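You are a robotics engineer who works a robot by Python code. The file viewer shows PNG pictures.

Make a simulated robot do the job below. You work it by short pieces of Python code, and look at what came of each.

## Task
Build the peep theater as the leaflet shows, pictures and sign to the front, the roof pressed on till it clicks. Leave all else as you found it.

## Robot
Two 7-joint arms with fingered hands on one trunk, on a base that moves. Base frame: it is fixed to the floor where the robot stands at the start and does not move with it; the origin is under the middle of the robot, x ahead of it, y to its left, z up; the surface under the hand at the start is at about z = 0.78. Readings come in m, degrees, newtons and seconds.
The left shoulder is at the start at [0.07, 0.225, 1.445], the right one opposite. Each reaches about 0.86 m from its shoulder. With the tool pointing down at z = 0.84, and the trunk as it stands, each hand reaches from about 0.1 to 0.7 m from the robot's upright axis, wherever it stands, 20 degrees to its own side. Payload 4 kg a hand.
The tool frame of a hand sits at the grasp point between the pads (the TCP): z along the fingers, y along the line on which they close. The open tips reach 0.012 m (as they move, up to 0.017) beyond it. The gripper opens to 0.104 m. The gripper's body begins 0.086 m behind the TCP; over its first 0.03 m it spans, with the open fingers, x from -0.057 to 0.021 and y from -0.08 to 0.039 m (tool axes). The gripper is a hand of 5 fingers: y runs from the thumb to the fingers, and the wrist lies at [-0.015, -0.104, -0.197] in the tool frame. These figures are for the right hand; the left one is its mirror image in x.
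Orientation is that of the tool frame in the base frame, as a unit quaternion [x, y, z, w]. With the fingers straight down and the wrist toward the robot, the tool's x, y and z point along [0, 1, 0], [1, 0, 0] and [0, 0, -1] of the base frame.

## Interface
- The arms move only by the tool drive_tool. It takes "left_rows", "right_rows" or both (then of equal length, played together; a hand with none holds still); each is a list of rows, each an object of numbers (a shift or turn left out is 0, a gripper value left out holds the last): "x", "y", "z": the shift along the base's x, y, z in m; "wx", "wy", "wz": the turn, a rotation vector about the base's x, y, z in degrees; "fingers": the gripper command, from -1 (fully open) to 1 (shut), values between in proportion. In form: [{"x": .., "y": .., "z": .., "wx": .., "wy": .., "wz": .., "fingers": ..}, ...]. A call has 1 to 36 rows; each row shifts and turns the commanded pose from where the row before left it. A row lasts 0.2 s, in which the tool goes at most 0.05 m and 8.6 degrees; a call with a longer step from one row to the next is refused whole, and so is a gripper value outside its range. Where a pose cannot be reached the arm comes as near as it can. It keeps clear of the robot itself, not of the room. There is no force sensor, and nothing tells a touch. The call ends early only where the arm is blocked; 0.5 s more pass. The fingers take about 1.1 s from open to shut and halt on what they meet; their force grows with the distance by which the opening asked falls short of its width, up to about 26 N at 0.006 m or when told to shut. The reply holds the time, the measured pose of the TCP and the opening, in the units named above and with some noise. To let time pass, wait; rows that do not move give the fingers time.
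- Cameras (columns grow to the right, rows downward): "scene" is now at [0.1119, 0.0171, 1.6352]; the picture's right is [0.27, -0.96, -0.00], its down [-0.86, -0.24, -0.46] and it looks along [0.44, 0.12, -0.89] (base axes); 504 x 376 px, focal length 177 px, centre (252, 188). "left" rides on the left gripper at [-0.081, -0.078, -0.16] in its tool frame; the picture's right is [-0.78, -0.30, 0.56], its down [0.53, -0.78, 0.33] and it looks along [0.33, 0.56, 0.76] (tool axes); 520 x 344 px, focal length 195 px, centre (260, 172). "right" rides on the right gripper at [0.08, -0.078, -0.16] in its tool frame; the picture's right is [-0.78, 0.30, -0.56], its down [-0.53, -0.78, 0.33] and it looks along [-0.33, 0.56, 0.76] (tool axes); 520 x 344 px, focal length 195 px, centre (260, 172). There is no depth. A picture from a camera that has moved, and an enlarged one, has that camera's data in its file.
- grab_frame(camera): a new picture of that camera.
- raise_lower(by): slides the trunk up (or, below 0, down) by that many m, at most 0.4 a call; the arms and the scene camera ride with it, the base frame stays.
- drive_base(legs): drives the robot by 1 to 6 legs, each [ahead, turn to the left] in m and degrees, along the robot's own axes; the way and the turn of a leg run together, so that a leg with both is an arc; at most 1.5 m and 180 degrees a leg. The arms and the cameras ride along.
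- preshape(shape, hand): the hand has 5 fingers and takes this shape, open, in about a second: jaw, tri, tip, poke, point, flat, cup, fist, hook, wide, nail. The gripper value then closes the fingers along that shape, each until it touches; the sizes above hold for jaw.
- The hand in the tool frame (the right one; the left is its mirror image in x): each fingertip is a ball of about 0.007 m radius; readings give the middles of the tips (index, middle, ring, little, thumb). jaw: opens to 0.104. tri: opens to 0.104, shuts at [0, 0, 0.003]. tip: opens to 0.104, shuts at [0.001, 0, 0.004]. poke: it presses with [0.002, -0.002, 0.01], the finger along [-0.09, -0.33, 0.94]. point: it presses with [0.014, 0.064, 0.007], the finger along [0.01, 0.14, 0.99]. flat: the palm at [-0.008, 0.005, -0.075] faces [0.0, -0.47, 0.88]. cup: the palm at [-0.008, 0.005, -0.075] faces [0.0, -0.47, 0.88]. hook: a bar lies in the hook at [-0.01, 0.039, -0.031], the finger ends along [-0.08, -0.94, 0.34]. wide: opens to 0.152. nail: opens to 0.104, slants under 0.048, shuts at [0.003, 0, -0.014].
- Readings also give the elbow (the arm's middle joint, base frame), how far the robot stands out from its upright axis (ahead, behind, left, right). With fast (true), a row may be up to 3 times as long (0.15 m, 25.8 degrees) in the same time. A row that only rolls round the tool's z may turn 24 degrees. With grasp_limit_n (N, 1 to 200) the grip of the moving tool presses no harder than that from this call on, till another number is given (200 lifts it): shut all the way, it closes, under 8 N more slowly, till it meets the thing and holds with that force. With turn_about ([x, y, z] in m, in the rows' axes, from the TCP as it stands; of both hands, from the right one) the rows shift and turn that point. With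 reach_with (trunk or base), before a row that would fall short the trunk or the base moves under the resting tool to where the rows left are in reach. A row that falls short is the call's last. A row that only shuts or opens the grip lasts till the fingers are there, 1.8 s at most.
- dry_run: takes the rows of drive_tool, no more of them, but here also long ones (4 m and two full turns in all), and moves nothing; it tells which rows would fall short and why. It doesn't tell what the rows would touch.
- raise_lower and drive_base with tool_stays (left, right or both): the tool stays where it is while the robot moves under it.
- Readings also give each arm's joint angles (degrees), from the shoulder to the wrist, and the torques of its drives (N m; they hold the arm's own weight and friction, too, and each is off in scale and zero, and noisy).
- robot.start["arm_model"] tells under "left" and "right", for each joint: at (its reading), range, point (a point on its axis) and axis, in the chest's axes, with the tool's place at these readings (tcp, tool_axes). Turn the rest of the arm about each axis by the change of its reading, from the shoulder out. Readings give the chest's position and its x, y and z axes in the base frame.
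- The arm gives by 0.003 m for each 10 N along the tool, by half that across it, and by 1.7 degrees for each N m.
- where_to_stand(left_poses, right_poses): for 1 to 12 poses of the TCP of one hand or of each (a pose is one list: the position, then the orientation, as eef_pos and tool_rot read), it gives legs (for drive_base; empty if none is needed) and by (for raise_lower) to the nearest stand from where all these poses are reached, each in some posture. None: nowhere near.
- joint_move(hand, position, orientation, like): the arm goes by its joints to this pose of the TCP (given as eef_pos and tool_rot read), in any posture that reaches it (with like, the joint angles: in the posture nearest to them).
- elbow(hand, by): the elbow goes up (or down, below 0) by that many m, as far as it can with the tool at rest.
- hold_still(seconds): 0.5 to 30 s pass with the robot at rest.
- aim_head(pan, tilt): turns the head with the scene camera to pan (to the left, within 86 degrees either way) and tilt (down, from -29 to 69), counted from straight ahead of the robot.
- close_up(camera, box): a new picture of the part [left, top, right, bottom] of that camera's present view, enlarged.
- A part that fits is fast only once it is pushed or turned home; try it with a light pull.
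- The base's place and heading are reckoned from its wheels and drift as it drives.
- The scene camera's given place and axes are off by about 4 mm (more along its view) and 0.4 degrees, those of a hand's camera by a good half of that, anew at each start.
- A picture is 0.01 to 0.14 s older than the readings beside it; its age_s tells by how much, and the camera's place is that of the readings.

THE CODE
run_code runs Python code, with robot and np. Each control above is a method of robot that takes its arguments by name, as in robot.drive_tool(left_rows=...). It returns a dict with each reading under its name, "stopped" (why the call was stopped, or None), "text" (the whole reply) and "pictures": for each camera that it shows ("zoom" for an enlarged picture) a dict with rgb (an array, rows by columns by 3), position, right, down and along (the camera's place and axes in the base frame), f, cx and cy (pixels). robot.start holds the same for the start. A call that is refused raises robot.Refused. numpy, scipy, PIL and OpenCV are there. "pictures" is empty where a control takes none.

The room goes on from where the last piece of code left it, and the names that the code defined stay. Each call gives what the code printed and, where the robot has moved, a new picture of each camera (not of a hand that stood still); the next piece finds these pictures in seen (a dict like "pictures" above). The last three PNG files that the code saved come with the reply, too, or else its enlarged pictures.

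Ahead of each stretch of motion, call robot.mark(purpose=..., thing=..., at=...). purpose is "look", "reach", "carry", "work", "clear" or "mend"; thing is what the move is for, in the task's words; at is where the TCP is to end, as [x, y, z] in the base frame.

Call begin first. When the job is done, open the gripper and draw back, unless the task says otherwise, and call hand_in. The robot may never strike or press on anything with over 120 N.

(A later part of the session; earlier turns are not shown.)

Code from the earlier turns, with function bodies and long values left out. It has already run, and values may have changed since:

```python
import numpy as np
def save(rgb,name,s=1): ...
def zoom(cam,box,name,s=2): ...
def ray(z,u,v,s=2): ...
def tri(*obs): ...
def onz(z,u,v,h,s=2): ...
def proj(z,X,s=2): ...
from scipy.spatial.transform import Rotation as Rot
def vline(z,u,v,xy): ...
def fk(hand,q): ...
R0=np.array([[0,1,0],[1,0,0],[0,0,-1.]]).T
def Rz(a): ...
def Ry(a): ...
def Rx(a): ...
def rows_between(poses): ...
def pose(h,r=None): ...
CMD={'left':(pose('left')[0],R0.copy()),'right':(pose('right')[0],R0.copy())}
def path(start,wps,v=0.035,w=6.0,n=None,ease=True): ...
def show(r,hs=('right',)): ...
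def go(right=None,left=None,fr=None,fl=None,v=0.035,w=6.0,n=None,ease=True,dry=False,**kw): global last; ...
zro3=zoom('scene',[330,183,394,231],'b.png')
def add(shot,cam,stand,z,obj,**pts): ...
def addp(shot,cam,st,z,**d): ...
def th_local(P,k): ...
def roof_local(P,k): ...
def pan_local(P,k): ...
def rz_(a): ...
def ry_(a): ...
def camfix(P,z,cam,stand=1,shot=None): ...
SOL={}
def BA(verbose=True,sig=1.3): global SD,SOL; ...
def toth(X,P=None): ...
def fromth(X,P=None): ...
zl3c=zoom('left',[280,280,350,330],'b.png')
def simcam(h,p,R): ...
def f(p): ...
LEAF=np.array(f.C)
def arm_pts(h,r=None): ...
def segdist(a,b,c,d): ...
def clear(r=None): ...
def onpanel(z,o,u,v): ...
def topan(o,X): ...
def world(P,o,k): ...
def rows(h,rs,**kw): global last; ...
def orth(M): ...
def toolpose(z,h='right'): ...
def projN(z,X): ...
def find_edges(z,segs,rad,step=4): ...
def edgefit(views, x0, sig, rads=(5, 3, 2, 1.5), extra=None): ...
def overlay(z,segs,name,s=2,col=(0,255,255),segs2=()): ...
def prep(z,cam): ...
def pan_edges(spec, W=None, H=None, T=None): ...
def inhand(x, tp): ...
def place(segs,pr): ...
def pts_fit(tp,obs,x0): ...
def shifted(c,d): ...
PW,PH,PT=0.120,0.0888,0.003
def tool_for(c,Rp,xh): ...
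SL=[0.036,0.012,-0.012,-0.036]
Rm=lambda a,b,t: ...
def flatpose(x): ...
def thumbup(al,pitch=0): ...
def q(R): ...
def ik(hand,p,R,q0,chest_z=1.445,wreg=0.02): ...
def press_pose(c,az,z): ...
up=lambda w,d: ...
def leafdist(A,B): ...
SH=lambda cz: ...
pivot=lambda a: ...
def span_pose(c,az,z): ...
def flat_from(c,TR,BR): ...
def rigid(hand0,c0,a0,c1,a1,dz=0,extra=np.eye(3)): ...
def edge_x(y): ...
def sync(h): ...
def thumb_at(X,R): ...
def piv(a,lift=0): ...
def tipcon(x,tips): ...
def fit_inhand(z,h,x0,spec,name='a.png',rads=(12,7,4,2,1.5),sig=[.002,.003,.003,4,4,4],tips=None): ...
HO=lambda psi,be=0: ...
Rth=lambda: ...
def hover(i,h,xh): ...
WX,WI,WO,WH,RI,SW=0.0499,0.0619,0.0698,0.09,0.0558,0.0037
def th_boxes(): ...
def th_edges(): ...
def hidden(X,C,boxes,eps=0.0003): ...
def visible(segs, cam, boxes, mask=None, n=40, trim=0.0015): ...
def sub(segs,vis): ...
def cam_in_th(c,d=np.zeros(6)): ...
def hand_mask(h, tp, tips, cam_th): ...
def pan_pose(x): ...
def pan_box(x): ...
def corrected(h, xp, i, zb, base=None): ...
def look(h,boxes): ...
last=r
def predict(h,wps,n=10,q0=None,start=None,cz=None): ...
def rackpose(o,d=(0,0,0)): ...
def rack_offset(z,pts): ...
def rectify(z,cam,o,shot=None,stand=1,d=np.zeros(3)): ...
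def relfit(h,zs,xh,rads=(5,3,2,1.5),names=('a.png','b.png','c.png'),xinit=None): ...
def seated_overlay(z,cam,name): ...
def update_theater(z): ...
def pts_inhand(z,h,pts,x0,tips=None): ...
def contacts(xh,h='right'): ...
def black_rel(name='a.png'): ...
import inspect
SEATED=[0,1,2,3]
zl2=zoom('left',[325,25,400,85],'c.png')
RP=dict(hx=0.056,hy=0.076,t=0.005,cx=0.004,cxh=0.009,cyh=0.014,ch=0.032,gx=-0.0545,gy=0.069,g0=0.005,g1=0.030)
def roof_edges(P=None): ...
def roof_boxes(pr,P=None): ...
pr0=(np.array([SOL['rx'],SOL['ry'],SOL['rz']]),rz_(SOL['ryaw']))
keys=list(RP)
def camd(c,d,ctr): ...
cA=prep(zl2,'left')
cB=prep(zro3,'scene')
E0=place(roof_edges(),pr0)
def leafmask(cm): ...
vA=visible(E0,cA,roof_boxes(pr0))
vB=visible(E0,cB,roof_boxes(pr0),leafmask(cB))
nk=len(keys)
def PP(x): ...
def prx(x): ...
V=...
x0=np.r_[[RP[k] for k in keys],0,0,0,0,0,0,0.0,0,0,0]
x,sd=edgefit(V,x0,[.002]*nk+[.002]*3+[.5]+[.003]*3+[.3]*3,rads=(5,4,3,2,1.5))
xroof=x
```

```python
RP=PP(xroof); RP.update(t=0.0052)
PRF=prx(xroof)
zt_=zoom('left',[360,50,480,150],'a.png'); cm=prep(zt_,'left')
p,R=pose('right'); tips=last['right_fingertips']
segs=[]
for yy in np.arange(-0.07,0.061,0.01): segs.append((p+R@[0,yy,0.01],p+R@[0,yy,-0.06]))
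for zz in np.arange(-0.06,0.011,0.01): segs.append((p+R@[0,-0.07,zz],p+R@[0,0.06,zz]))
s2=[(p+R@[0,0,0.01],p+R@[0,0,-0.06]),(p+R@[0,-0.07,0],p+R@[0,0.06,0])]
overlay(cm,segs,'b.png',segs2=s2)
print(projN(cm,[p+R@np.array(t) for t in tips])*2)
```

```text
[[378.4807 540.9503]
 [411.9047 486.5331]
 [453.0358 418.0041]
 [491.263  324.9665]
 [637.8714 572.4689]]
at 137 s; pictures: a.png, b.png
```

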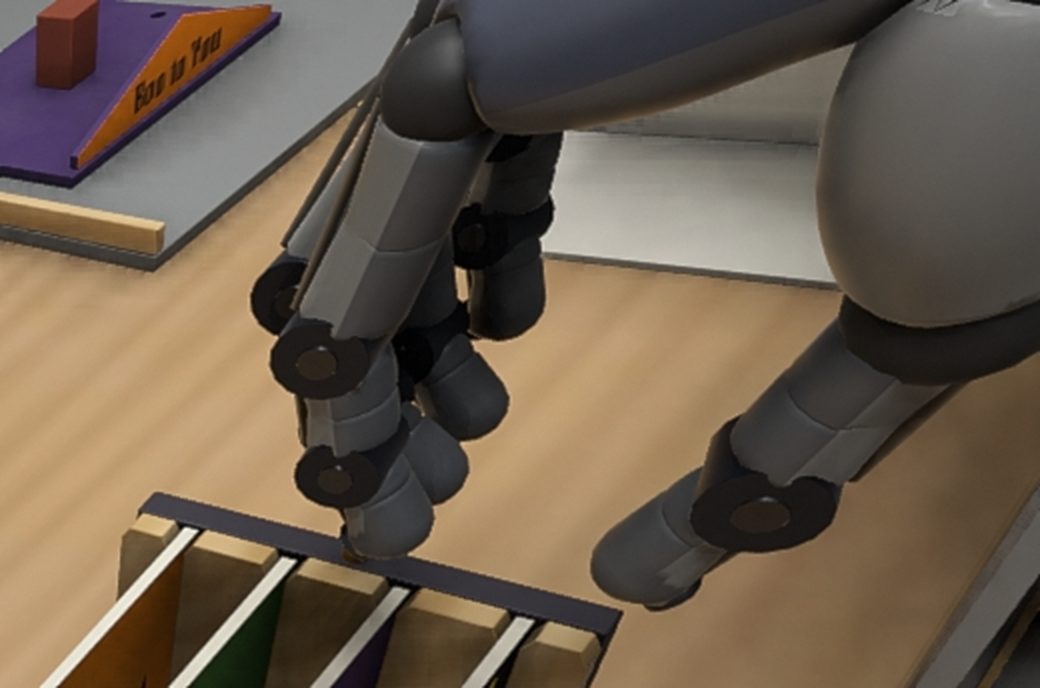

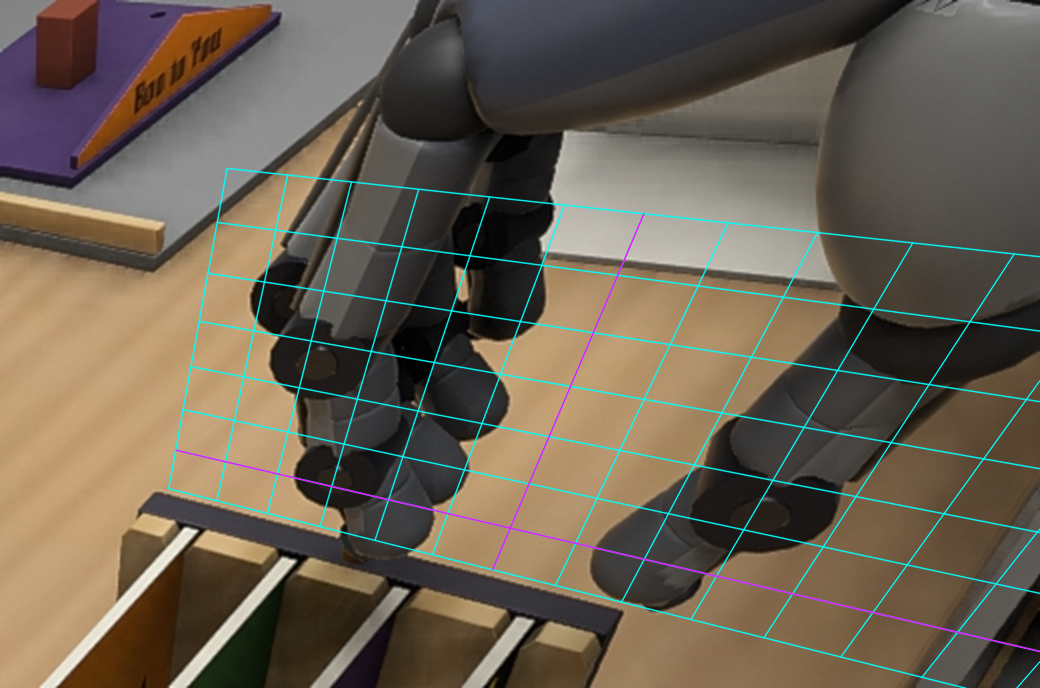

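```python
print(LEAF); print(SH(1.365)); print(Ry(10)@np.array([0,0,1.]))
def chim_pose(pr,h=0.015,tilt=0,xo=0.0):
    c,R=pr
    return c+R@[RP['cx'],xo,h], R@ry_(tilt)@R0
for tilt in (0,8):
    g=chim_pose(PRF,tilt=tilt)
    wayr=[(np.array([0.40,0.285,0.965]),CMD['right'][1]),(np.array([0.52,0.17,0.975]),Rm(CMD['right'][1],g[1],0.4)),(np.array([0.64,0.02,0.95]),Rm(CMD['right'][1],g[1],0.8)),up(g,0.07),g]
    print('tilt',tilt,'wrist',g[0]+g[1]@[-0.015,-0.104,-0.197]); predict('right',wayr,n=10)
go(right=wayr,dry=True)
```

```text
[[ 0.3236 -0.0186  0.791 ]
 [ 0.3419 -0.4352  0.791 ]
 [ 0.4915 -0.4286  1.0481]
 [ 0.4732 -0.012   1.0481]]
[ 0.1748 -0.1589  1.365 ]
[0.1736 0.     0.9848]
tilt 0 wrist [ 0.5922 -0.0919  1.0054]
[0.405 0.28  0.966] [  54.    6.  -88.   92.   17. -102.  108.] 0.0 E [ 0.41 -0.03  1.17] fore 0.14 upper 0.14 post 0.474
[0.451 0.239 0.972] [  55.   15.  -86.   97.   18. -100.  106.] 0.0 E [ 0.44 -0.08  1.18] fore 0.14 upper 0.14 post 0.437
[0.496 0.195 0.975] [ 56.  24. -84. 100.  20. -96. 104.] 0.0 E [ 0.46 -0.13  1.19] fore 0.143 upper 0.148 post 0.398
[0.539 0.149 0.974] [ 56.  33. -83. 102.  22. -91. 101.] 0.0 E [ 0.46 -0.18  1.21] fore 0.14 upper 0.16 post 0.359
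[0.58  0.101 0.968] [ 56.  41. -82. 102.  24. -84.  98.] 0.0 E [ 0.47 -0.22  1.22] fore 0.131 upper 0.173 post 0.32
[0.619 0.051 0.958] [ 55.  48. -81. 100.  25. -77.  95.] 0.0 E [ 0.46 -0.26  1.23] fore 0.12 upper 0.186 post 0.286
[0.651 0.001 0.944] [ 54.  53. -81.  96.  26. -69.  92.] 0.0 E [ 0.45 -0.29  1.24] fore 0.117 upper 0.197 post 0.257
[ 0.684 -0.059  0.914] [ 51.  57. -82.  89.  27. -58.  89.] 0.0 E [ 0.44 -0.31  1.25] fore 0.116 upper 0.203 post 0.232
[ 0.697 -0.085  0.873] [ 48.  56. -83.  80.  26. -50.  89.] 0.0 E [ 0.44 -0.31  1.23] fore 0.097 upper 0.191 post 0.233
[ 0.697 -0.085  0.808] [ 44.  48. -83.  67.  22. -43.  93.] 0.0 E [ 0.43 -0.28  1.2 ] fore 0.06 upper 0.159 post 0.256
tilt 8 wrist [ 0.6206 -0.094   1.0179]
[0.405 0.28  0.966] [  54.    6.  -88.   92.   17. -102.  108.] 0.0 E [ 0.41 -0.03  1.17] fore 0.139 upper 0.139 post 0.474
[0.451 0.239 0.972] [ 55.  15. -85.  97.  20. -99. 106.] 0.0 E [ 0.44 -0.08  1.18] fore 0.14 upper 0.14 post 0.436
[0.496 0.195 0.975] [ 56.  25. -83. 100.  23. -95. 103.] 0.0 E [ 0.46 -0.13  1.19] fore 0.144 upper 0.148 post 0.396
[0.539 0.149 0.974] [ 56.  33. -81. 101.  26. -90.  99.] 0.0 E [ 0.46 -0.18  1.21] fore 0.143 upper 0.161 post 0.357
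[0.58  0.101 0.968] [ 56.  41. -79. 100.  29. -83.  94.] 0.0 E [ 0.47 -0.22  1.22] fore 0.138 upper 0.174 post 0.319
[0.619 0.051 0.958] [ 55.  47. -78.  97.  32. -76.  90.] 0.0 E [ 0.46 -0.26  1.23] fore 0.134 upper 0.186 post 0.287
[0.651 0.001 0.944] [ 54.  53. -78.  92.  36. -68.  84.] 0.0 E [ 0.45 -0.29  1.24] fore 0.139 upper 0.197 post 0.26
[ 0.684 -0.059  0.914] [ 52.  56. -78.  84.  39. -58.  78.] 0.0 E [ 0.44 -0.31  1.25] fore 0.136 upper 0.201 post 0.238
[ 0.697 -0.085  0.873] [ 49.  54. -79.  75.  40. -50.  76.] 0.0 E [ 0.44 -0.3   1.23] fore 0.116 upper 0.189 post 0.241
[ 0.697 -0.085  0.808] [ 45.  47. -80.  62.  38. -42.  76.] 0.0 E [ 0.44 -0.27  1.2 ] fore 0.077 upper 0.158 post 0.265
22 every row is in reach
right fingertips at the last pose, as now bent (base frame): [[0.713, -0.081, 0.8], [0.713, -0.098, 0.8], [0.712, -0.114, 0.804], [0.715, -0.129, 0.816], [0.675, -0.084, 0.807]]
at 137 s; pictures: scene
```

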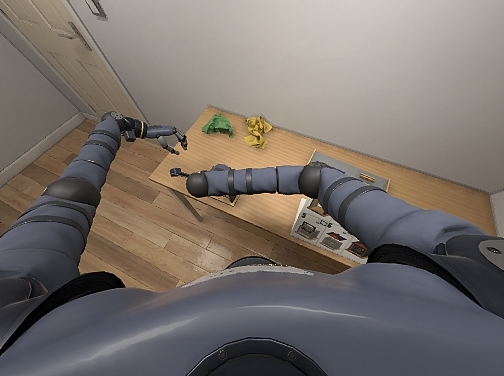

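```python
g=chim_pose(PRF,tilt=2)
robot.mark(purpose='reach',thing='roof',at=[float(v) for v in g[0]])
last=robot.preshape(shape='tri',hand='right'); print(last['right_fingertips'],last['right_gripper_width'],last['right_eef_pos'])
wayr=[(np.array([0.40,0.285,0.962]),CMD['right'][1]),(np.array([0.52,0.17,0.975]),Rm(CMD['right'][1],g[1],0.4)),(np.array([0.64,0.02,0.95]),Rm(CMD['right'][1],g[1],0.8)),up(g,0.06)]
r=go(right=wayr,fr=0.25,v=0.04); clear(); print(last['right_fingertips'])
za_=zoom('right',[110,130,370,344],'a.png'); zb_=zoom('left',[325,10,415,85],'b.png'); zc_=zoom('scene',[295,120,415,220],'c.png')
```

```text
[[0.0088, 0.0579, 0.0021], [-0.0086, 0.0573, 0.0038], [-0.0243, -0.0079, -0.0509], [-0.0366, -0.009, -0.0577], [-0.0003, -0.0587, 0.0019]] 0.0958 [0.3626, 0.3154, 0.9347]
t 142.2 stopped None
right [ 0.6948 -0.0874  0.868 ] rot [ 0.24  2.03 -4.3 ] w 0.0394 elbow [0.4363, -0.3069, 1.2303] q [47.7, 55.5, -81.5, 78.8, 28.8, -49.5, 86.7]
   err mm [-2.3 -2.7 -0.4] deg [0.17 0.02 0.  ] tau [12.62, 6.31, 5.51, 1.03, -0.7, 0.06, 0.05]
forearm axis to leaflet edge 0.0969 wrist [ 0.5955 -0.0951  1.0683] elbow [ 0.4364 -0.3069  1.2306]
[[0.0093, 0.0273, 0.0041], [-0.0085, 0.0269, 0.0046], [-0.0248, -0.0072, -0.0555], [-0.0361, -0.0076, -0.0623], [0.0005, -0.0277, 0.0024]]
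at 142 s; pictures: scene, right, a.png, b.png, c.png
```

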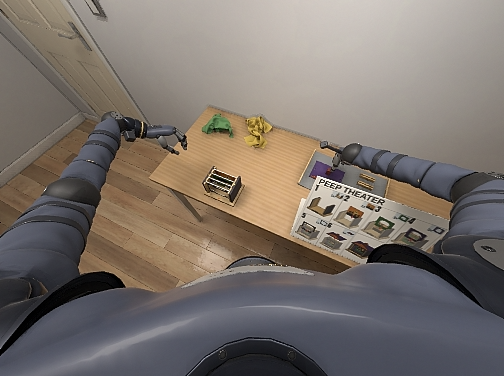

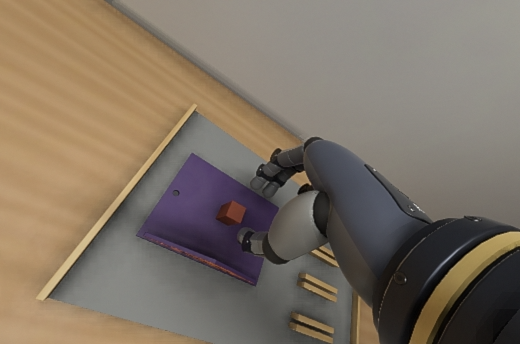

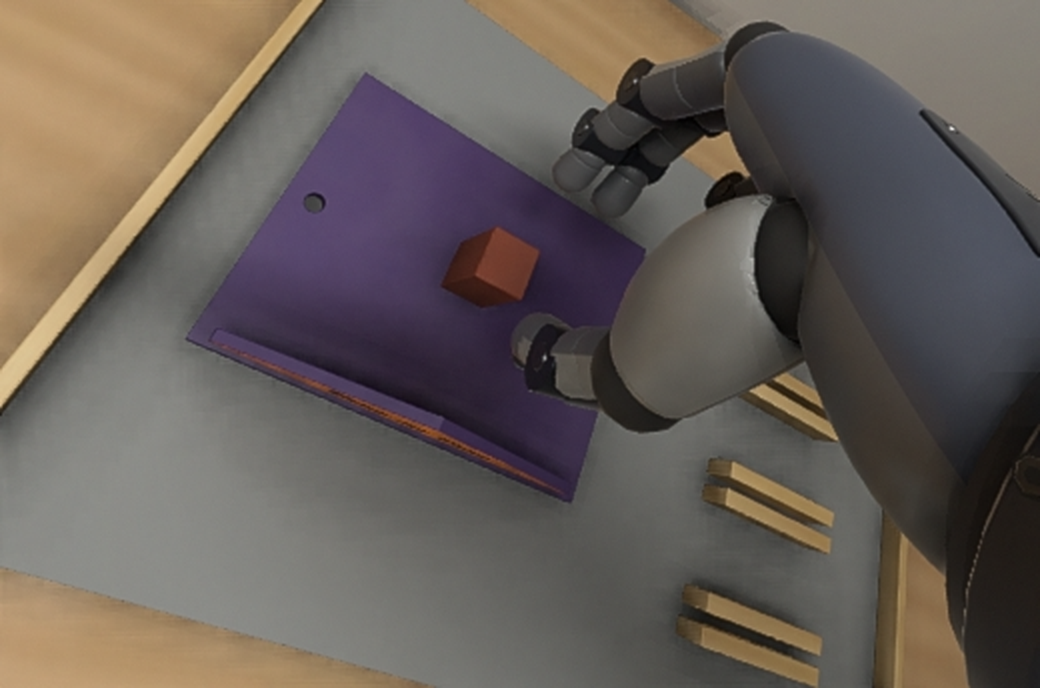

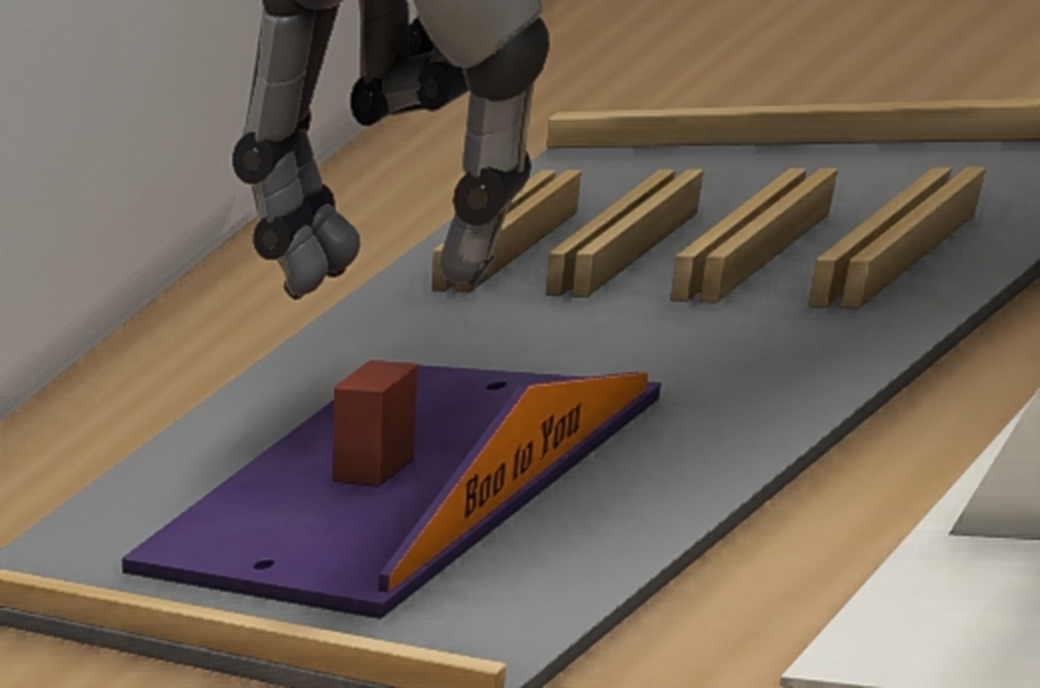

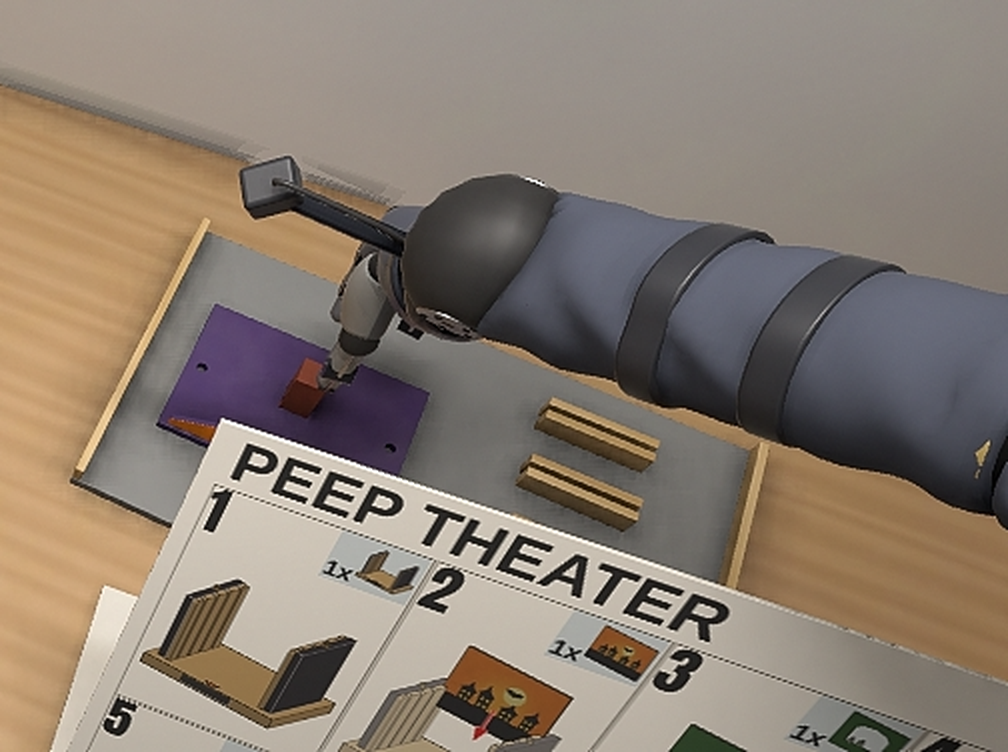

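```python
def hand_mask_w(h,tp,tips,cm):
    m=hand_mask(h,tp,tips,cam_in_th(cm)); return lambda X:m(np.array([toth(v) for v in X]))
def rpose(x,pr): return (pr[0]+x[:3],Rot.from_rotvec(x[3:6],degrees=True).as_matrix()@pr[1])
def fit_roof(zs,pr,sig=[.004]*3+[.3,.3,1.5],h='right',names=('a.png','b.png'),rads=(6,4,2.5,1.5),camsig=0.002):
    tp=toolpose(zs[0][1],h); tips=last[h+'_fingertips']; E=roof_edges(); V=[]
    for k,(n,z) in enumerate(zs):
        cm=prep(z,n); v=visible(place(E,pr),cm,roof_boxes(pr),hand_mask_w(h,tp,tips,cm))
        V.append(((lambda x,cm=cm,k=k: cm if k==0 else camd(cm,np.r_[x[3+3*k:6+3*k],0,0,0],pr[0])),lambda x,v=v:sub(place(E,rpose(x,pr)),v)))
    x,sd=edgefit(V,np.zeros(3+3*len(zs)),list(sig)+[camsig]*3*(len(zs)-1),rads=rads)
    print('d',(x[:3]*1000).round(1),x[3:6].round(2),(x[6:]*1000).round(1),'sd',(sd[:3]*1000).round(2),sd[3:6].round(2))
    for k,(cf,sf) in enumerate(V): overlay(cf(x),sf(x),names[k])
    o=rpose(x,pr); Hh=tp[1]@R0.T
    print('roof in hand',(Hh.T@(o[0]-tp[0])*1000).round(1),Rot.from_matrix(Hh.T@o[1]).as_rotvec(degrees=True).round(2))
    print('tips in roof',[(o[1].T@(tp[0]+tp[1]@np.array(t)-o[0])*1000).round(1).tolist() for t in (tips[0],tips[1],tips[4])])
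    return o,tp
PR1,tp1=fit_roof([('right',za_),('left',zb_)],PRF)
print(PR1[0],tp1[0])
```

```text
edge pts 693 median abs px 0.21 frac>1px 0.02
d [-1.3  0.9  1.2] [-0.07 -0.   -0.02] [-2.   0.1 -0.8] sd [0.03 0.04 0.16] [0.04 0.05 0.03]
roof in hand [ -0.3   2.8 -73.8] [-0.2  -2.03  0.11]
tips in roof [[30.1, 6.2, 68.7], [29.6, -11.6, 68.2], [-24.9, -2.5, 72.3]]
[ 0.6916 -0.0835  0.7946] [ 0.6942 -0.0867  0.8684]
at 142 s; pictures: a.png, b.png
```

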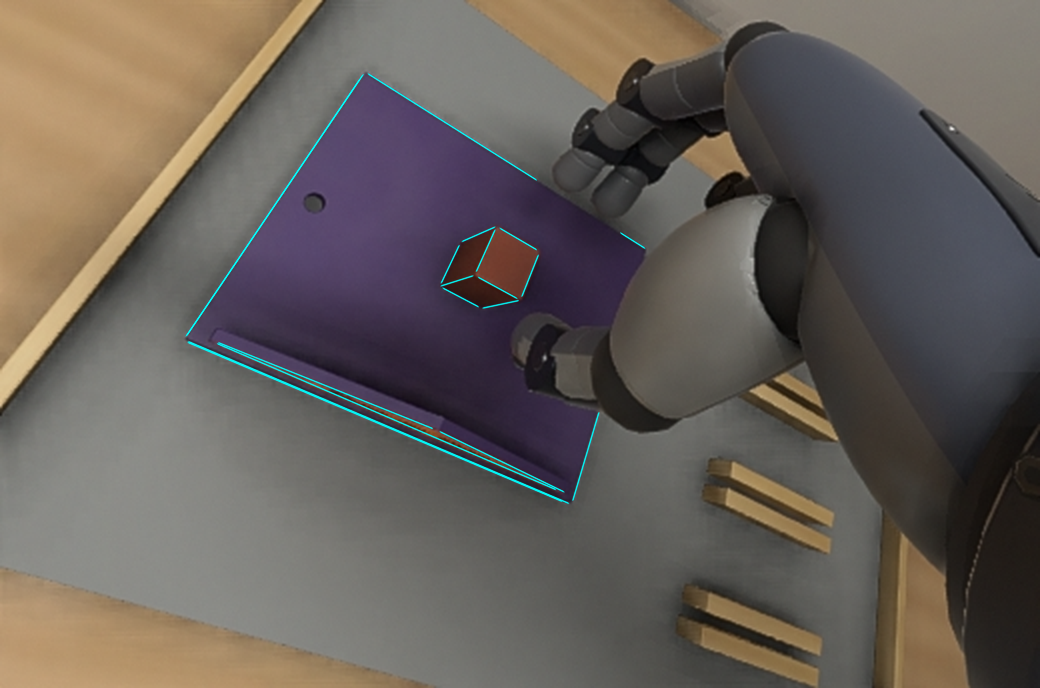

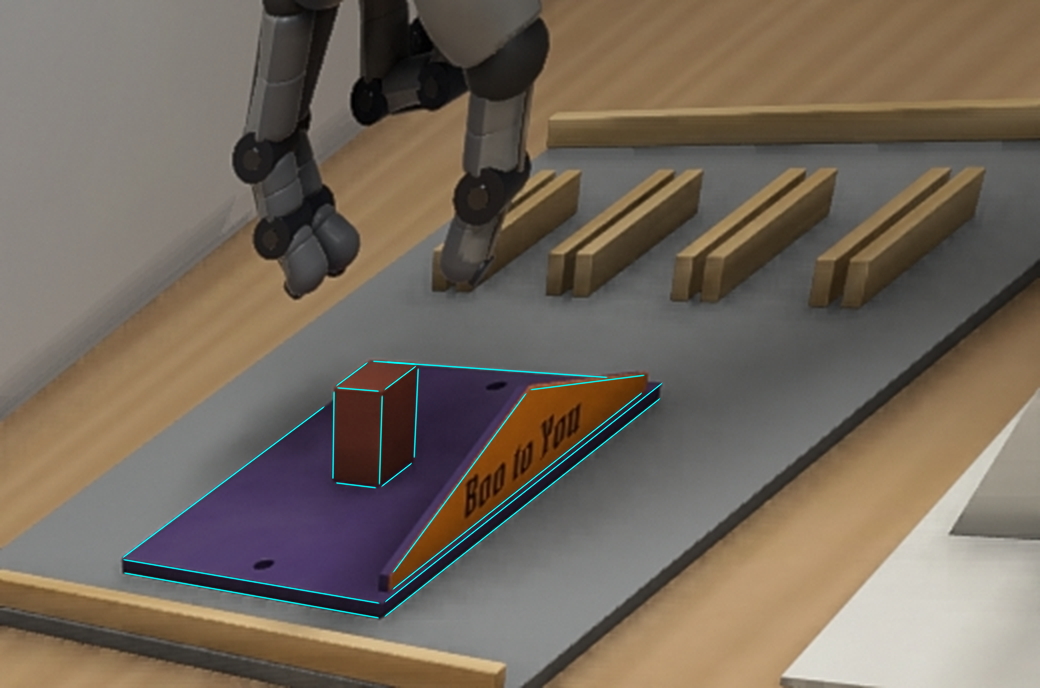

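```python
g=chim_pose(PR1,h=0.016,tilt=0,xo=-0.0003)
off=CMD['right'][0]-tp1[0]; print(off)
gc=(g[0]+[0.002,0.0015,0.0005],g[1])
r=go(right=[up(gc,0.03),gc],fr=0.35,v=0.014); clear(); print(last['right_fingertips'])
za_=zoom('right',[110,100,370,330],'a.png'); zb_=zoom('left',[325,10,415,85],'b.png')
PR2,tp2=fit_roof([('right',za_),('left',zb_)],PR1)
```

```text
[0.0028 0.002  0.    ]
t 143.5 stopped None
right [ 0.6958 -0.0842  0.8089] rot [-0.08 -0.08 -4.46] w 0.0334 elbow [0.4325, -0.2782, 1.1986] q [43.6, 48.4, -82.9, 67.7, 21.3, -43.3, 92.5]
   err mm [-2.  -1.6 -2.2] deg [-0.02 -0.08 -0.13] tau [13.16, 6.61, 5.0, 1.13, -0.69, -0.1, 0.07]
forearm axis to leaflet edge 0.0576 wrist [ 0.5891 -0.0906  1.0059] elbow [ 0.432  -0.2778  1.1977]
[[0.0078, 0.0234, 0.0031], [-0.0095, 0.0224, 0.0043], [-0.0248, -0.0072, -0.0555], [-0.037, -0.0093, -0.0621], [0.0002, -0.0252, 0.0025]]
edge pts 684 median abs px 0.26 frac>1px 0.01
d [ 0.7 -0.5 -0.3] [-0.04 -0.02  0.03] [-1.3 -0.3 -1. ] sd [0.04 0.04 0.13] [0.05 0.05 0.03]
roof in hand [ -3.6   0.3 -15.2] [0.03 0.05 0.15]
tips in roof [[27.1, 7.4, 12.2], [26.0, -9.9, 11.0], [-21.6, -0.1, 12.7]]
at 144 s; pictures: scene, right, a.png, b.png
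```

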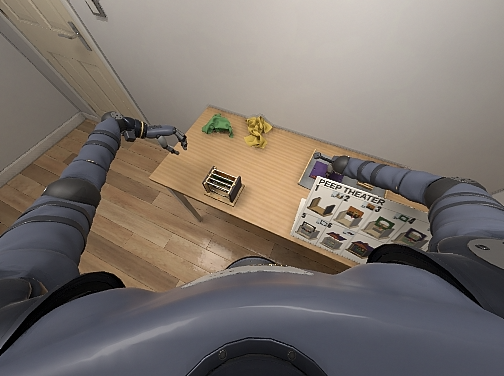

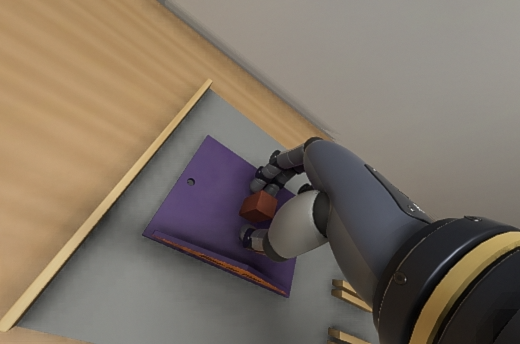

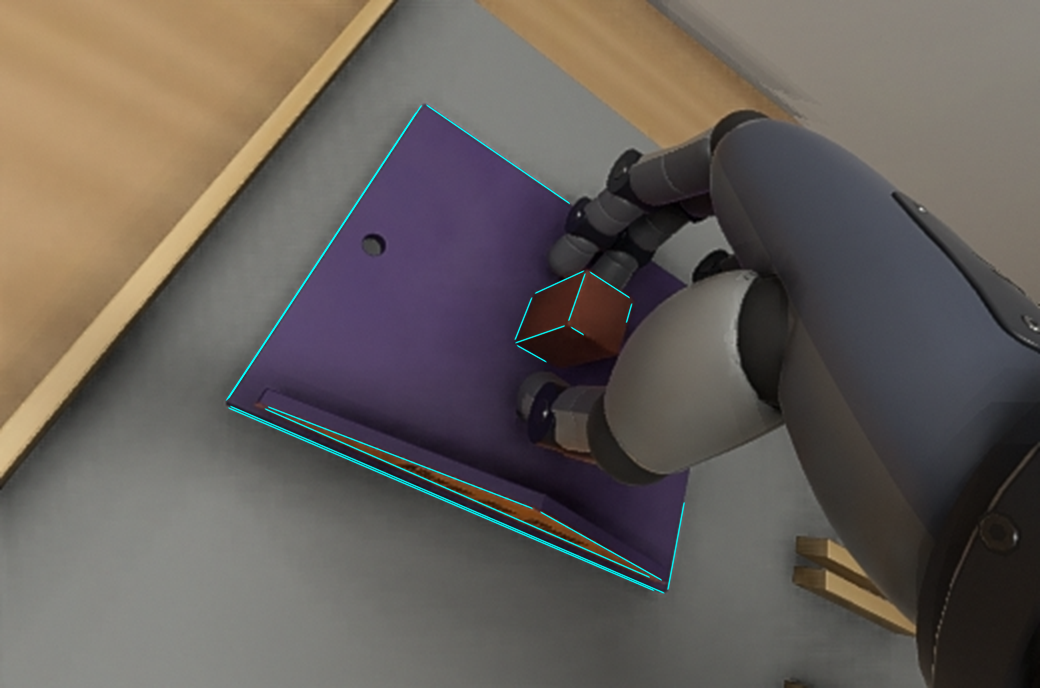

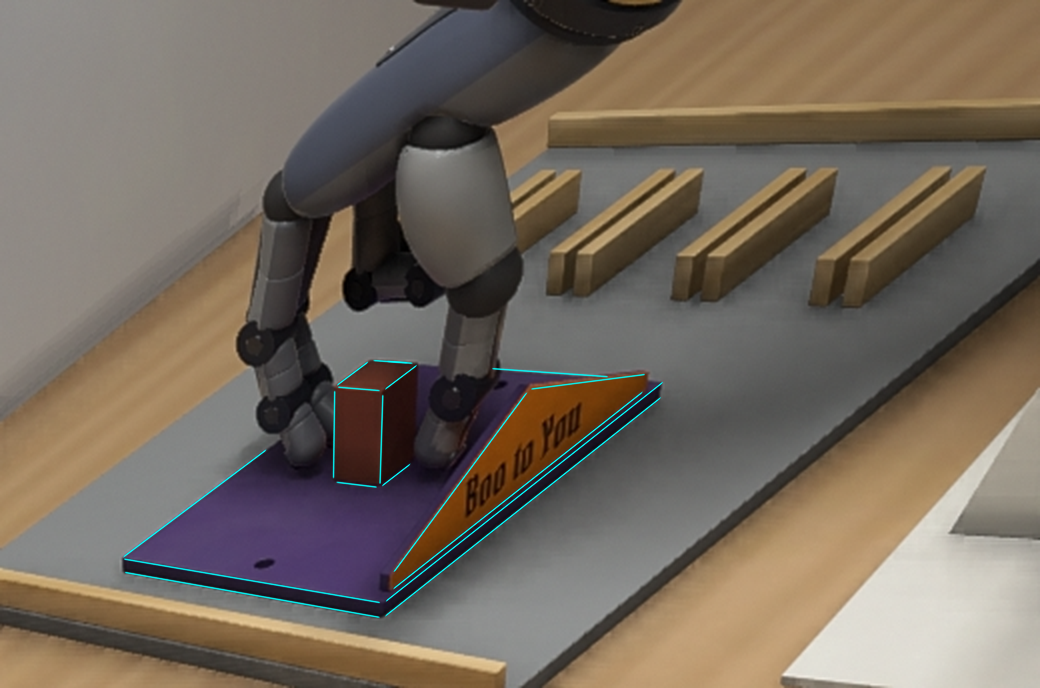

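```python
r=rows('right',[{'x':0.001,'y':0.0008,'fingers':0.5},{'fingers':1.0}],grasp_limit_n=10)
za_=zoom('right',[110,100,370,330],'a.png'); zb_=zoom('left',[325,10,415,85],'b.png')
PR3,tp3=fit_roof([('right',za_),('left',zb_)],PR2,sig=[.004]*3+[2,2,2])
```

```text
t 145.2 stopped None
right [ 0.6967 -0.0839  0.8086] rot [-0.08 -0.08 -4.46] w 0.0176 elbow [0.4328, -0.2738, 1.1985] q [43.7, 48.2, -82.9, 67.4, 21.3, -43.3, 92.3]
   err mm [-2.1 -2.1 -2.5] deg [-0.02 -0.08 -0.13] tau [13.72, 6.15, 4.85, 0.83, -0.63, -0.08, 0.02]
tips [[0.0088, 0.0158, 0.0029], [-0.0081, 0.015, 0.0041], [-0.0251, -0.0074, -0.0604], [-0.0358, -0.0083, -0.0659], [0.0001, -0.0166, 0.0033]]
edge pts 675 median abs px 0.26 frac>1px 0.02
d [ 1.5  0.5 -0.2] [ 0.11  0.01 -0.48] [ 0.1 -0.  -1.3] sd [0.04 0.04 0.13] [0.05 0.05 0.03]
roof in hand [ -4.5   0.1 -14.9] [ 0.16  0.07 -0.34]
tips in roof [[20.2, 8.9, 12.0], [19.5, -8.0, 10.9], [-12.2, 0.0, 11.6]]
at 145 s; pictures: scene, right, a.png, b.png
```

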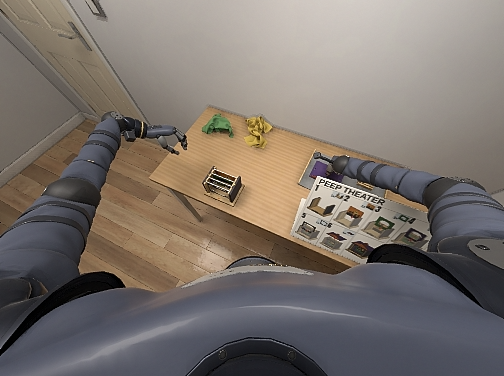

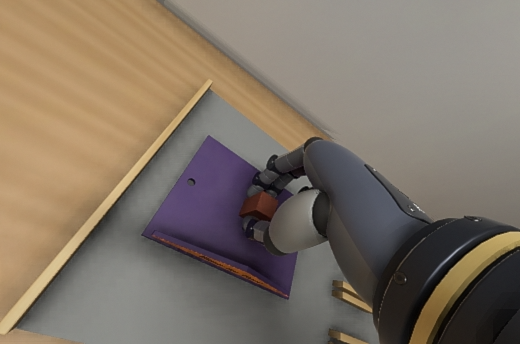

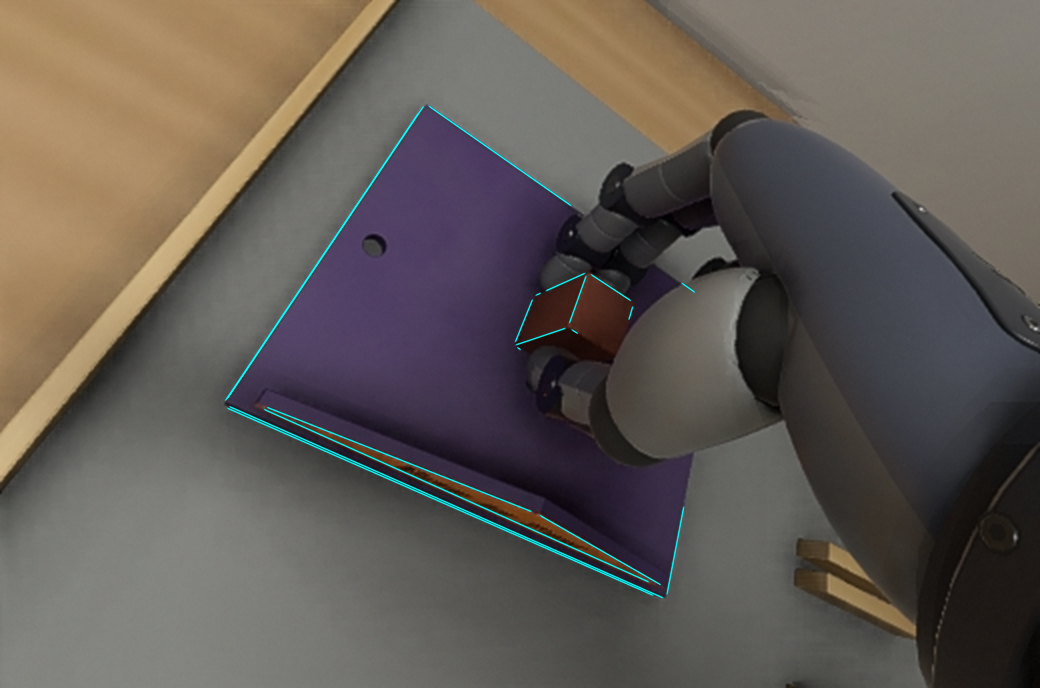

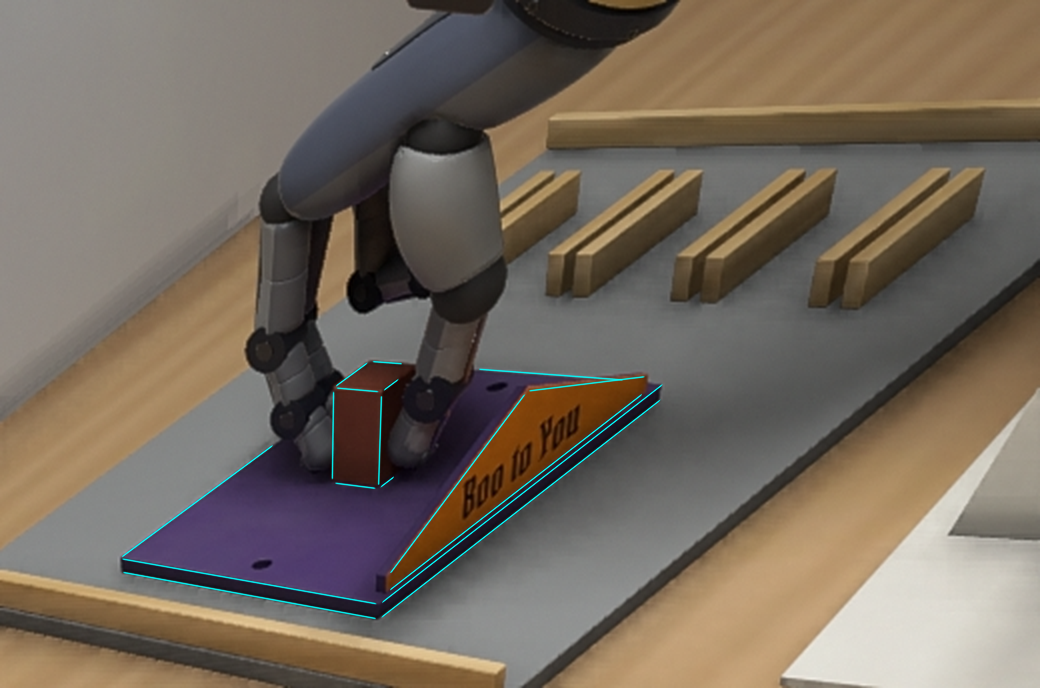

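```python
dest=fromth([RP['cx'],0,0.09+RP['t']+0.015])
robot.mark(purpose='carry',thing='roof',at=[float(v) for v in dest])
r=rows('right',[{'z':0.006},{'z':0.012},{'z':0.018},{'z':0.014}])
za_=zoom('right',[110,100,370,330],'a.png'); zb_=zoom('left',[325,0,415,75],'b.png')
tpn=toolpose(za_,'right')
def carry_pr(pr,tpa,tpb):
    D=tpb[1]@tpa[1].T; return (tpb[0]+D@(pr[0]-tpa[0]),D@pr[1])
PR4,tp4=fit_roof([('right',za_),('left',zb_)],carry_pr(PR3,tp3,tpn),sig=[.004]*3+[3,3,3],rads=(8,6,4,2.5,1.5))
```

```text
t 146.6 stopped None
right [ 0.696  -0.0843  0.8603] rot [-0.16 -0.16 -4.46] w 0.0171 elbow [0.435, -0.3041, 1.223] q [46.3, 54.3, -81.0, 78.1, 24.5, -49.5, 89.4]
   err mm [-2.8 -2.5 -0.8] deg [-0.1  -0.15 -0.13] tau [13.78, 6.16, 5.44, 1.03, -0.59, 0.14, -0.03]
tips [[0.0089, 0.0143, 0.0036], [-0.0092, 0.0144, 0.0044], [-0.0247, -0.0047, -0.0649], [-0.037, -0.005, -0.071], [0.0001, -0.0166, 0.0033]]
edge pts 654 median abs px 0.25 frac>1px 0.04
d [-0.1 -0.  -0.2] [ 0.91  0.1  -0.02] [-0.3 -2.2 -2.5] sd [0.04 0.04 0.13] [0.05 0.05 0.03]
roof in hand [ -4.6   0.  -15.1] [ 1.06  0.24 -0.35]
tips in roof [[18.8, 9.2, 11.4], [19.0, -8.9, 10.9], [-12.1, 0.2, 11.7]]
at 147 s; pictures: scene, right, a.png, b.png
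```

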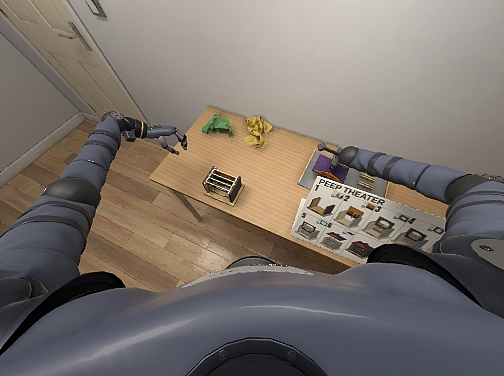

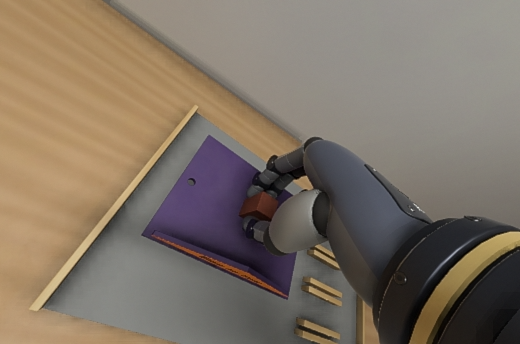

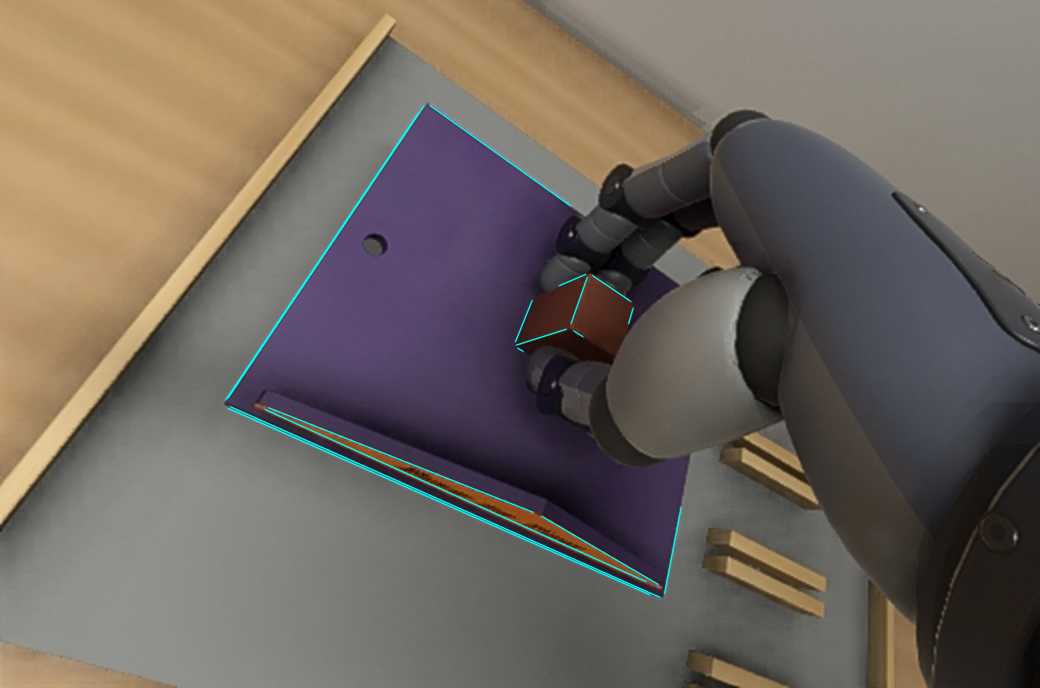

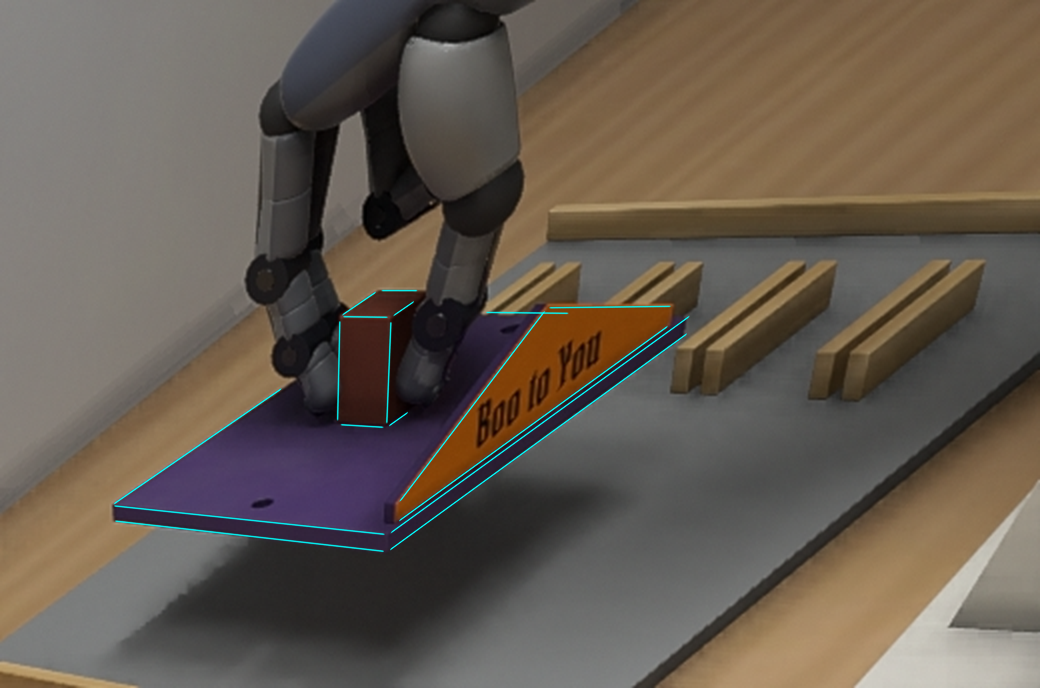

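```python
zref=robot.close_up(camera='left',box=[330,100,440,245])['pictures']['zoom']
zrefs=robot.close_up(camera='scene',box=[180,150,265,215])['pictures']['zoom']
seated_overlay(zrefs,'scene','c.png')
def roof_inhand(pr,tp):
    Hh=tp[1]@R0.T; return np.r_[Hh.T@(pr[0]-tp[0]),Rot.from_matrix(Hh.T@pr[1]).as_rotvec(degrees=True)]
XR=roof_inhand(PR4,tp4)
def roof_tool(gap,xr): return tool_for(fromth([0,0,WH+RP['t']+gap]),Rth(),xr)
hv=roof_tool(0.016,XR); hv=(hv[0]+[0.001,0.002,0],hv[1])
Ra=CMD['right'][1]
way=[(np.array([0.682,-0.035,0.895]),Ra),(np.array([0.625,0.07,0.935]),Rm(Ra,hv[1],0.3)),(np.array([0.52,0.215,0.955]),Rm(Ra,hv[1],0.7)),(hv[0]+[0.018,-0.02,0.018],hv[1]),hv]
print(WH,hv[0]); predict('right',way,n=8); go(right=way,v=0.034,dry=True)
```

```text
edge pts 198 median abs px 0.23 frac>1px 0.03
scene [ 0.4 -2.1 -0.2] [ 0.06  0.01 -0.13]
0.09 [0.4034 0.3462 0.9212]
[ 0.679 -0.028  0.898] [ 50.  52. -80.  85.  25. -60.  90.] 0.0 E [ 0.45 -0.29  1.23] fore 0.103 upper 0.183 post 0.255
[0.65  0.029 0.923] [ 52.  47. -80.  91.  25. -70.  92.] 0.0 E [ 0.46 -0.26  1.22] fore 0.103 upper 0.176 post 0.283
[0.615 0.086 0.938] [ 54.  40. -81.  93.  24. -78.  95.] 0.0 E [ 0.46 -0.22  1.21] fore 0.11 upper 0.166 post 0.318
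[0.576 0.142 0.949] [ 55.  32. -81.  93.  23. -85.  97.] 0.0 E [ 0.46 -0.17  1.2 ] fore 0.122 upper 0.155 post 0.359
[0.535 0.197 0.955] [ 56.  23. -82.  91.  22. -91. 100.] 0.0 E [ 0.45 -0.12  1.19] fore 0.132 upper 0.146 post 0.404
[0.491 0.25  0.954] [ 56.  13. -83.  85.  21. -95. 102.] 0.0 E [ 0.44 -0.07  1.18] fore 0.138 upper 0.142 post 0.448
[0.444 0.301 0.946] [ 55.   2. -85.  77.  19. -96. 104.] 0.0 E [ 0.4  -0.01  1.18] fore 0.147 upper 0.147 post 0.493
[0.403 0.346 0.921] [ 53.  -9. -87.  64.  18. -93. 105.] 0.0 E [0.36 0.03 1.17] fore 0.173 upper 0.173 post 0.532
20 every row is in reach
right fingertips at the last pose, as now bent (base frame): [[0.415, 0.354, 0.916], [0.416, 0.336, 0.916], [0.397, 0.321, 0.985], [0.397, 0.309, 0.991], [0.385, 0.345, 0.917]]
at 147 s; pictures: scene, c.png
```

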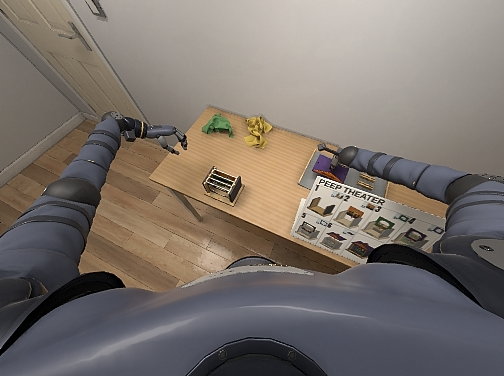

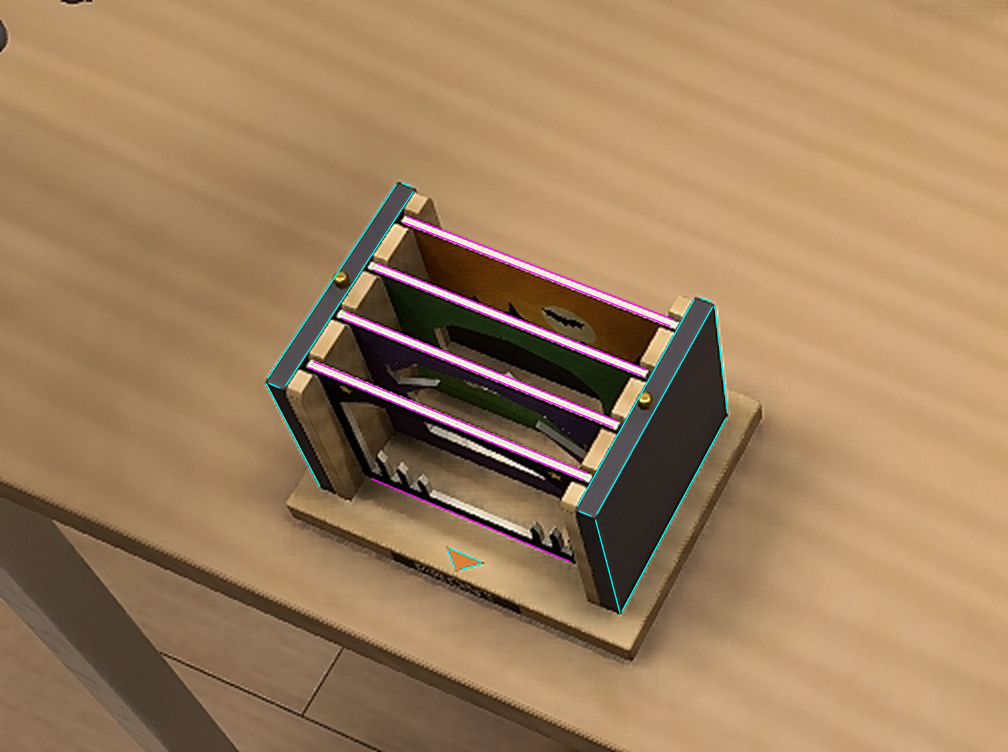

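```python
r=go(right=way,v=0.034)
def roofrel(zs,x0=None,rads=(6,4,2.5,1.5),names=('a.png','b.png','c.png'),h='right',held=True):
    tp=toolpose(zs[0][1],h) if zs[0][0]==h else pose(h); tips=last[h+'_fingertips']
    if x0 is None:
        c,Rp=inhand(XR,tp); x0=np.r_[toth(c),Rot.from_matrix(Rth().T@Rp).as_rotvec(degrees=True)]
    x0=np.array(x0,float)
    cams=[prep(z,n) for n,z in zs]; TE=th_edges(); RE=roof_edges()
    boxes=th_boxes()+[pan_box([SL[i],0,PH,0,0,0]) for i in SEATED]+roof_boxes(pan_pose(x0))
    VT=[];VR=[];D0=[]
    for k,cm in enumerate(cams):
        ct=cam_in_th(cm); m=hand_mask(h,tp,tips,ct)
        VT.append(sub(TE,visible(TE,ct,boxes,m))); VR.append(visible(place(RE,pan_pose(x0)),ct,boxes,m))
    V=[(lambda x,k=k:cam_in_th(cams[k],x[6+6*k:12+6*k]),lambda x,k=k:VT[k]+sub(place(RE,pan_pose(x)),VR[k])) for k in range(len(cams))]
    def extra(x):
        e=[np.concatenate([(x[6+6*k:9+6*k]-DP[zs[k][0]][:3])/DS[zs[k][0]],(x[9+6*k:12+6*k]-DP[zs[k][0]][3:])/0.12]) for k in range(len(cams))]
        return np.concatenate(e+e)
    x,sd=edgefit(V,np.r_[x0,np.concatenate([DP[n] for n,_ in zs])],[.003]*3+[3]*3+([.003]*3+[.5]*3)*len(cams),rads=rads,extra=extra)
    for k in range(len(cams)):
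        print(' cam',zs[k][0],(x[6+6*k:9+6*k]*1000).round(1),x[9+6*k:12+6*k].round(2))
        if names and k<len(names): overlay(V[k][0](x),VT[k],names[k],segs2=sub(place(RE,pan_pose(x)),VR[k]))
    c,Rp=pan_pose(x)
    print('roof',(c*1000).round(1),'rot',x[3:6].round(2),'sd',(sd[:3]*1000).round(2),sd[3:6].round(2))
    for s,nm in ((1,'L'),(-1,'R')): print(' hole',nm,'minus peg foot',((c+Rp@[0,s*0.0657,-RP['t']]-[0,s*0.0657,WH])*1000).round(1))
    roofrel.x=x; roofrel.V=V
    return x[:6]
DP={'left':np.array([0.0004,-0.0001,-0.0004,0.03,0,-0.1]),'right':np.array([0.0006,-0.001,-0.0007,0,0,0.03]),'scene':np.array([0.0004,-0.0021,-0.0002,0.06,0.01,-0.13])}
DS={'left':0.0005,'right':0.0012,'scene':0.001}
BXF=[('right',[110,105,350,325]),('left',[315,80,455,245])]
XF=roofrel(look('right',BXF))
```

```text
t 151.0 stopped None
right [0.3997 0.3454 0.9193] rot [-1.13 -0.16  1.46] w 0.017 elbow [0.3586, 0.0319, 1.1714] q [52.8, -8.8, -87.2, 64.6, 17.2, -92.9, 105.3]
   err mm [-3.7 -0.8 -1.9] deg [-0.08  0.08  0.11] tau [15.14, -4.47, 4.22, 3.36, -0.95, -0.21, 0.08]
edge pts 848 median abs px 0.24 frac>1px 0.07
 cam right [ 0.8 -0.4 -0.3] [-0.07 -0.06  0.08]
 cam left [ 0.6 -0.1 -1.4] [-0.47  0.09 -0.19]
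roof [ -1.8   0.8 108.2] rot [-0.32 -0.49 -0.  ] sd [0.16 0.24 0.38] [0.09 0.1  0.06]
 hole L minus peg foot [-1.8  0.8 12.7]
 hole R minus peg foot [-1.8  0.8 13.4]
at 151 s; pictures: scene, right, a.png, b.png
```

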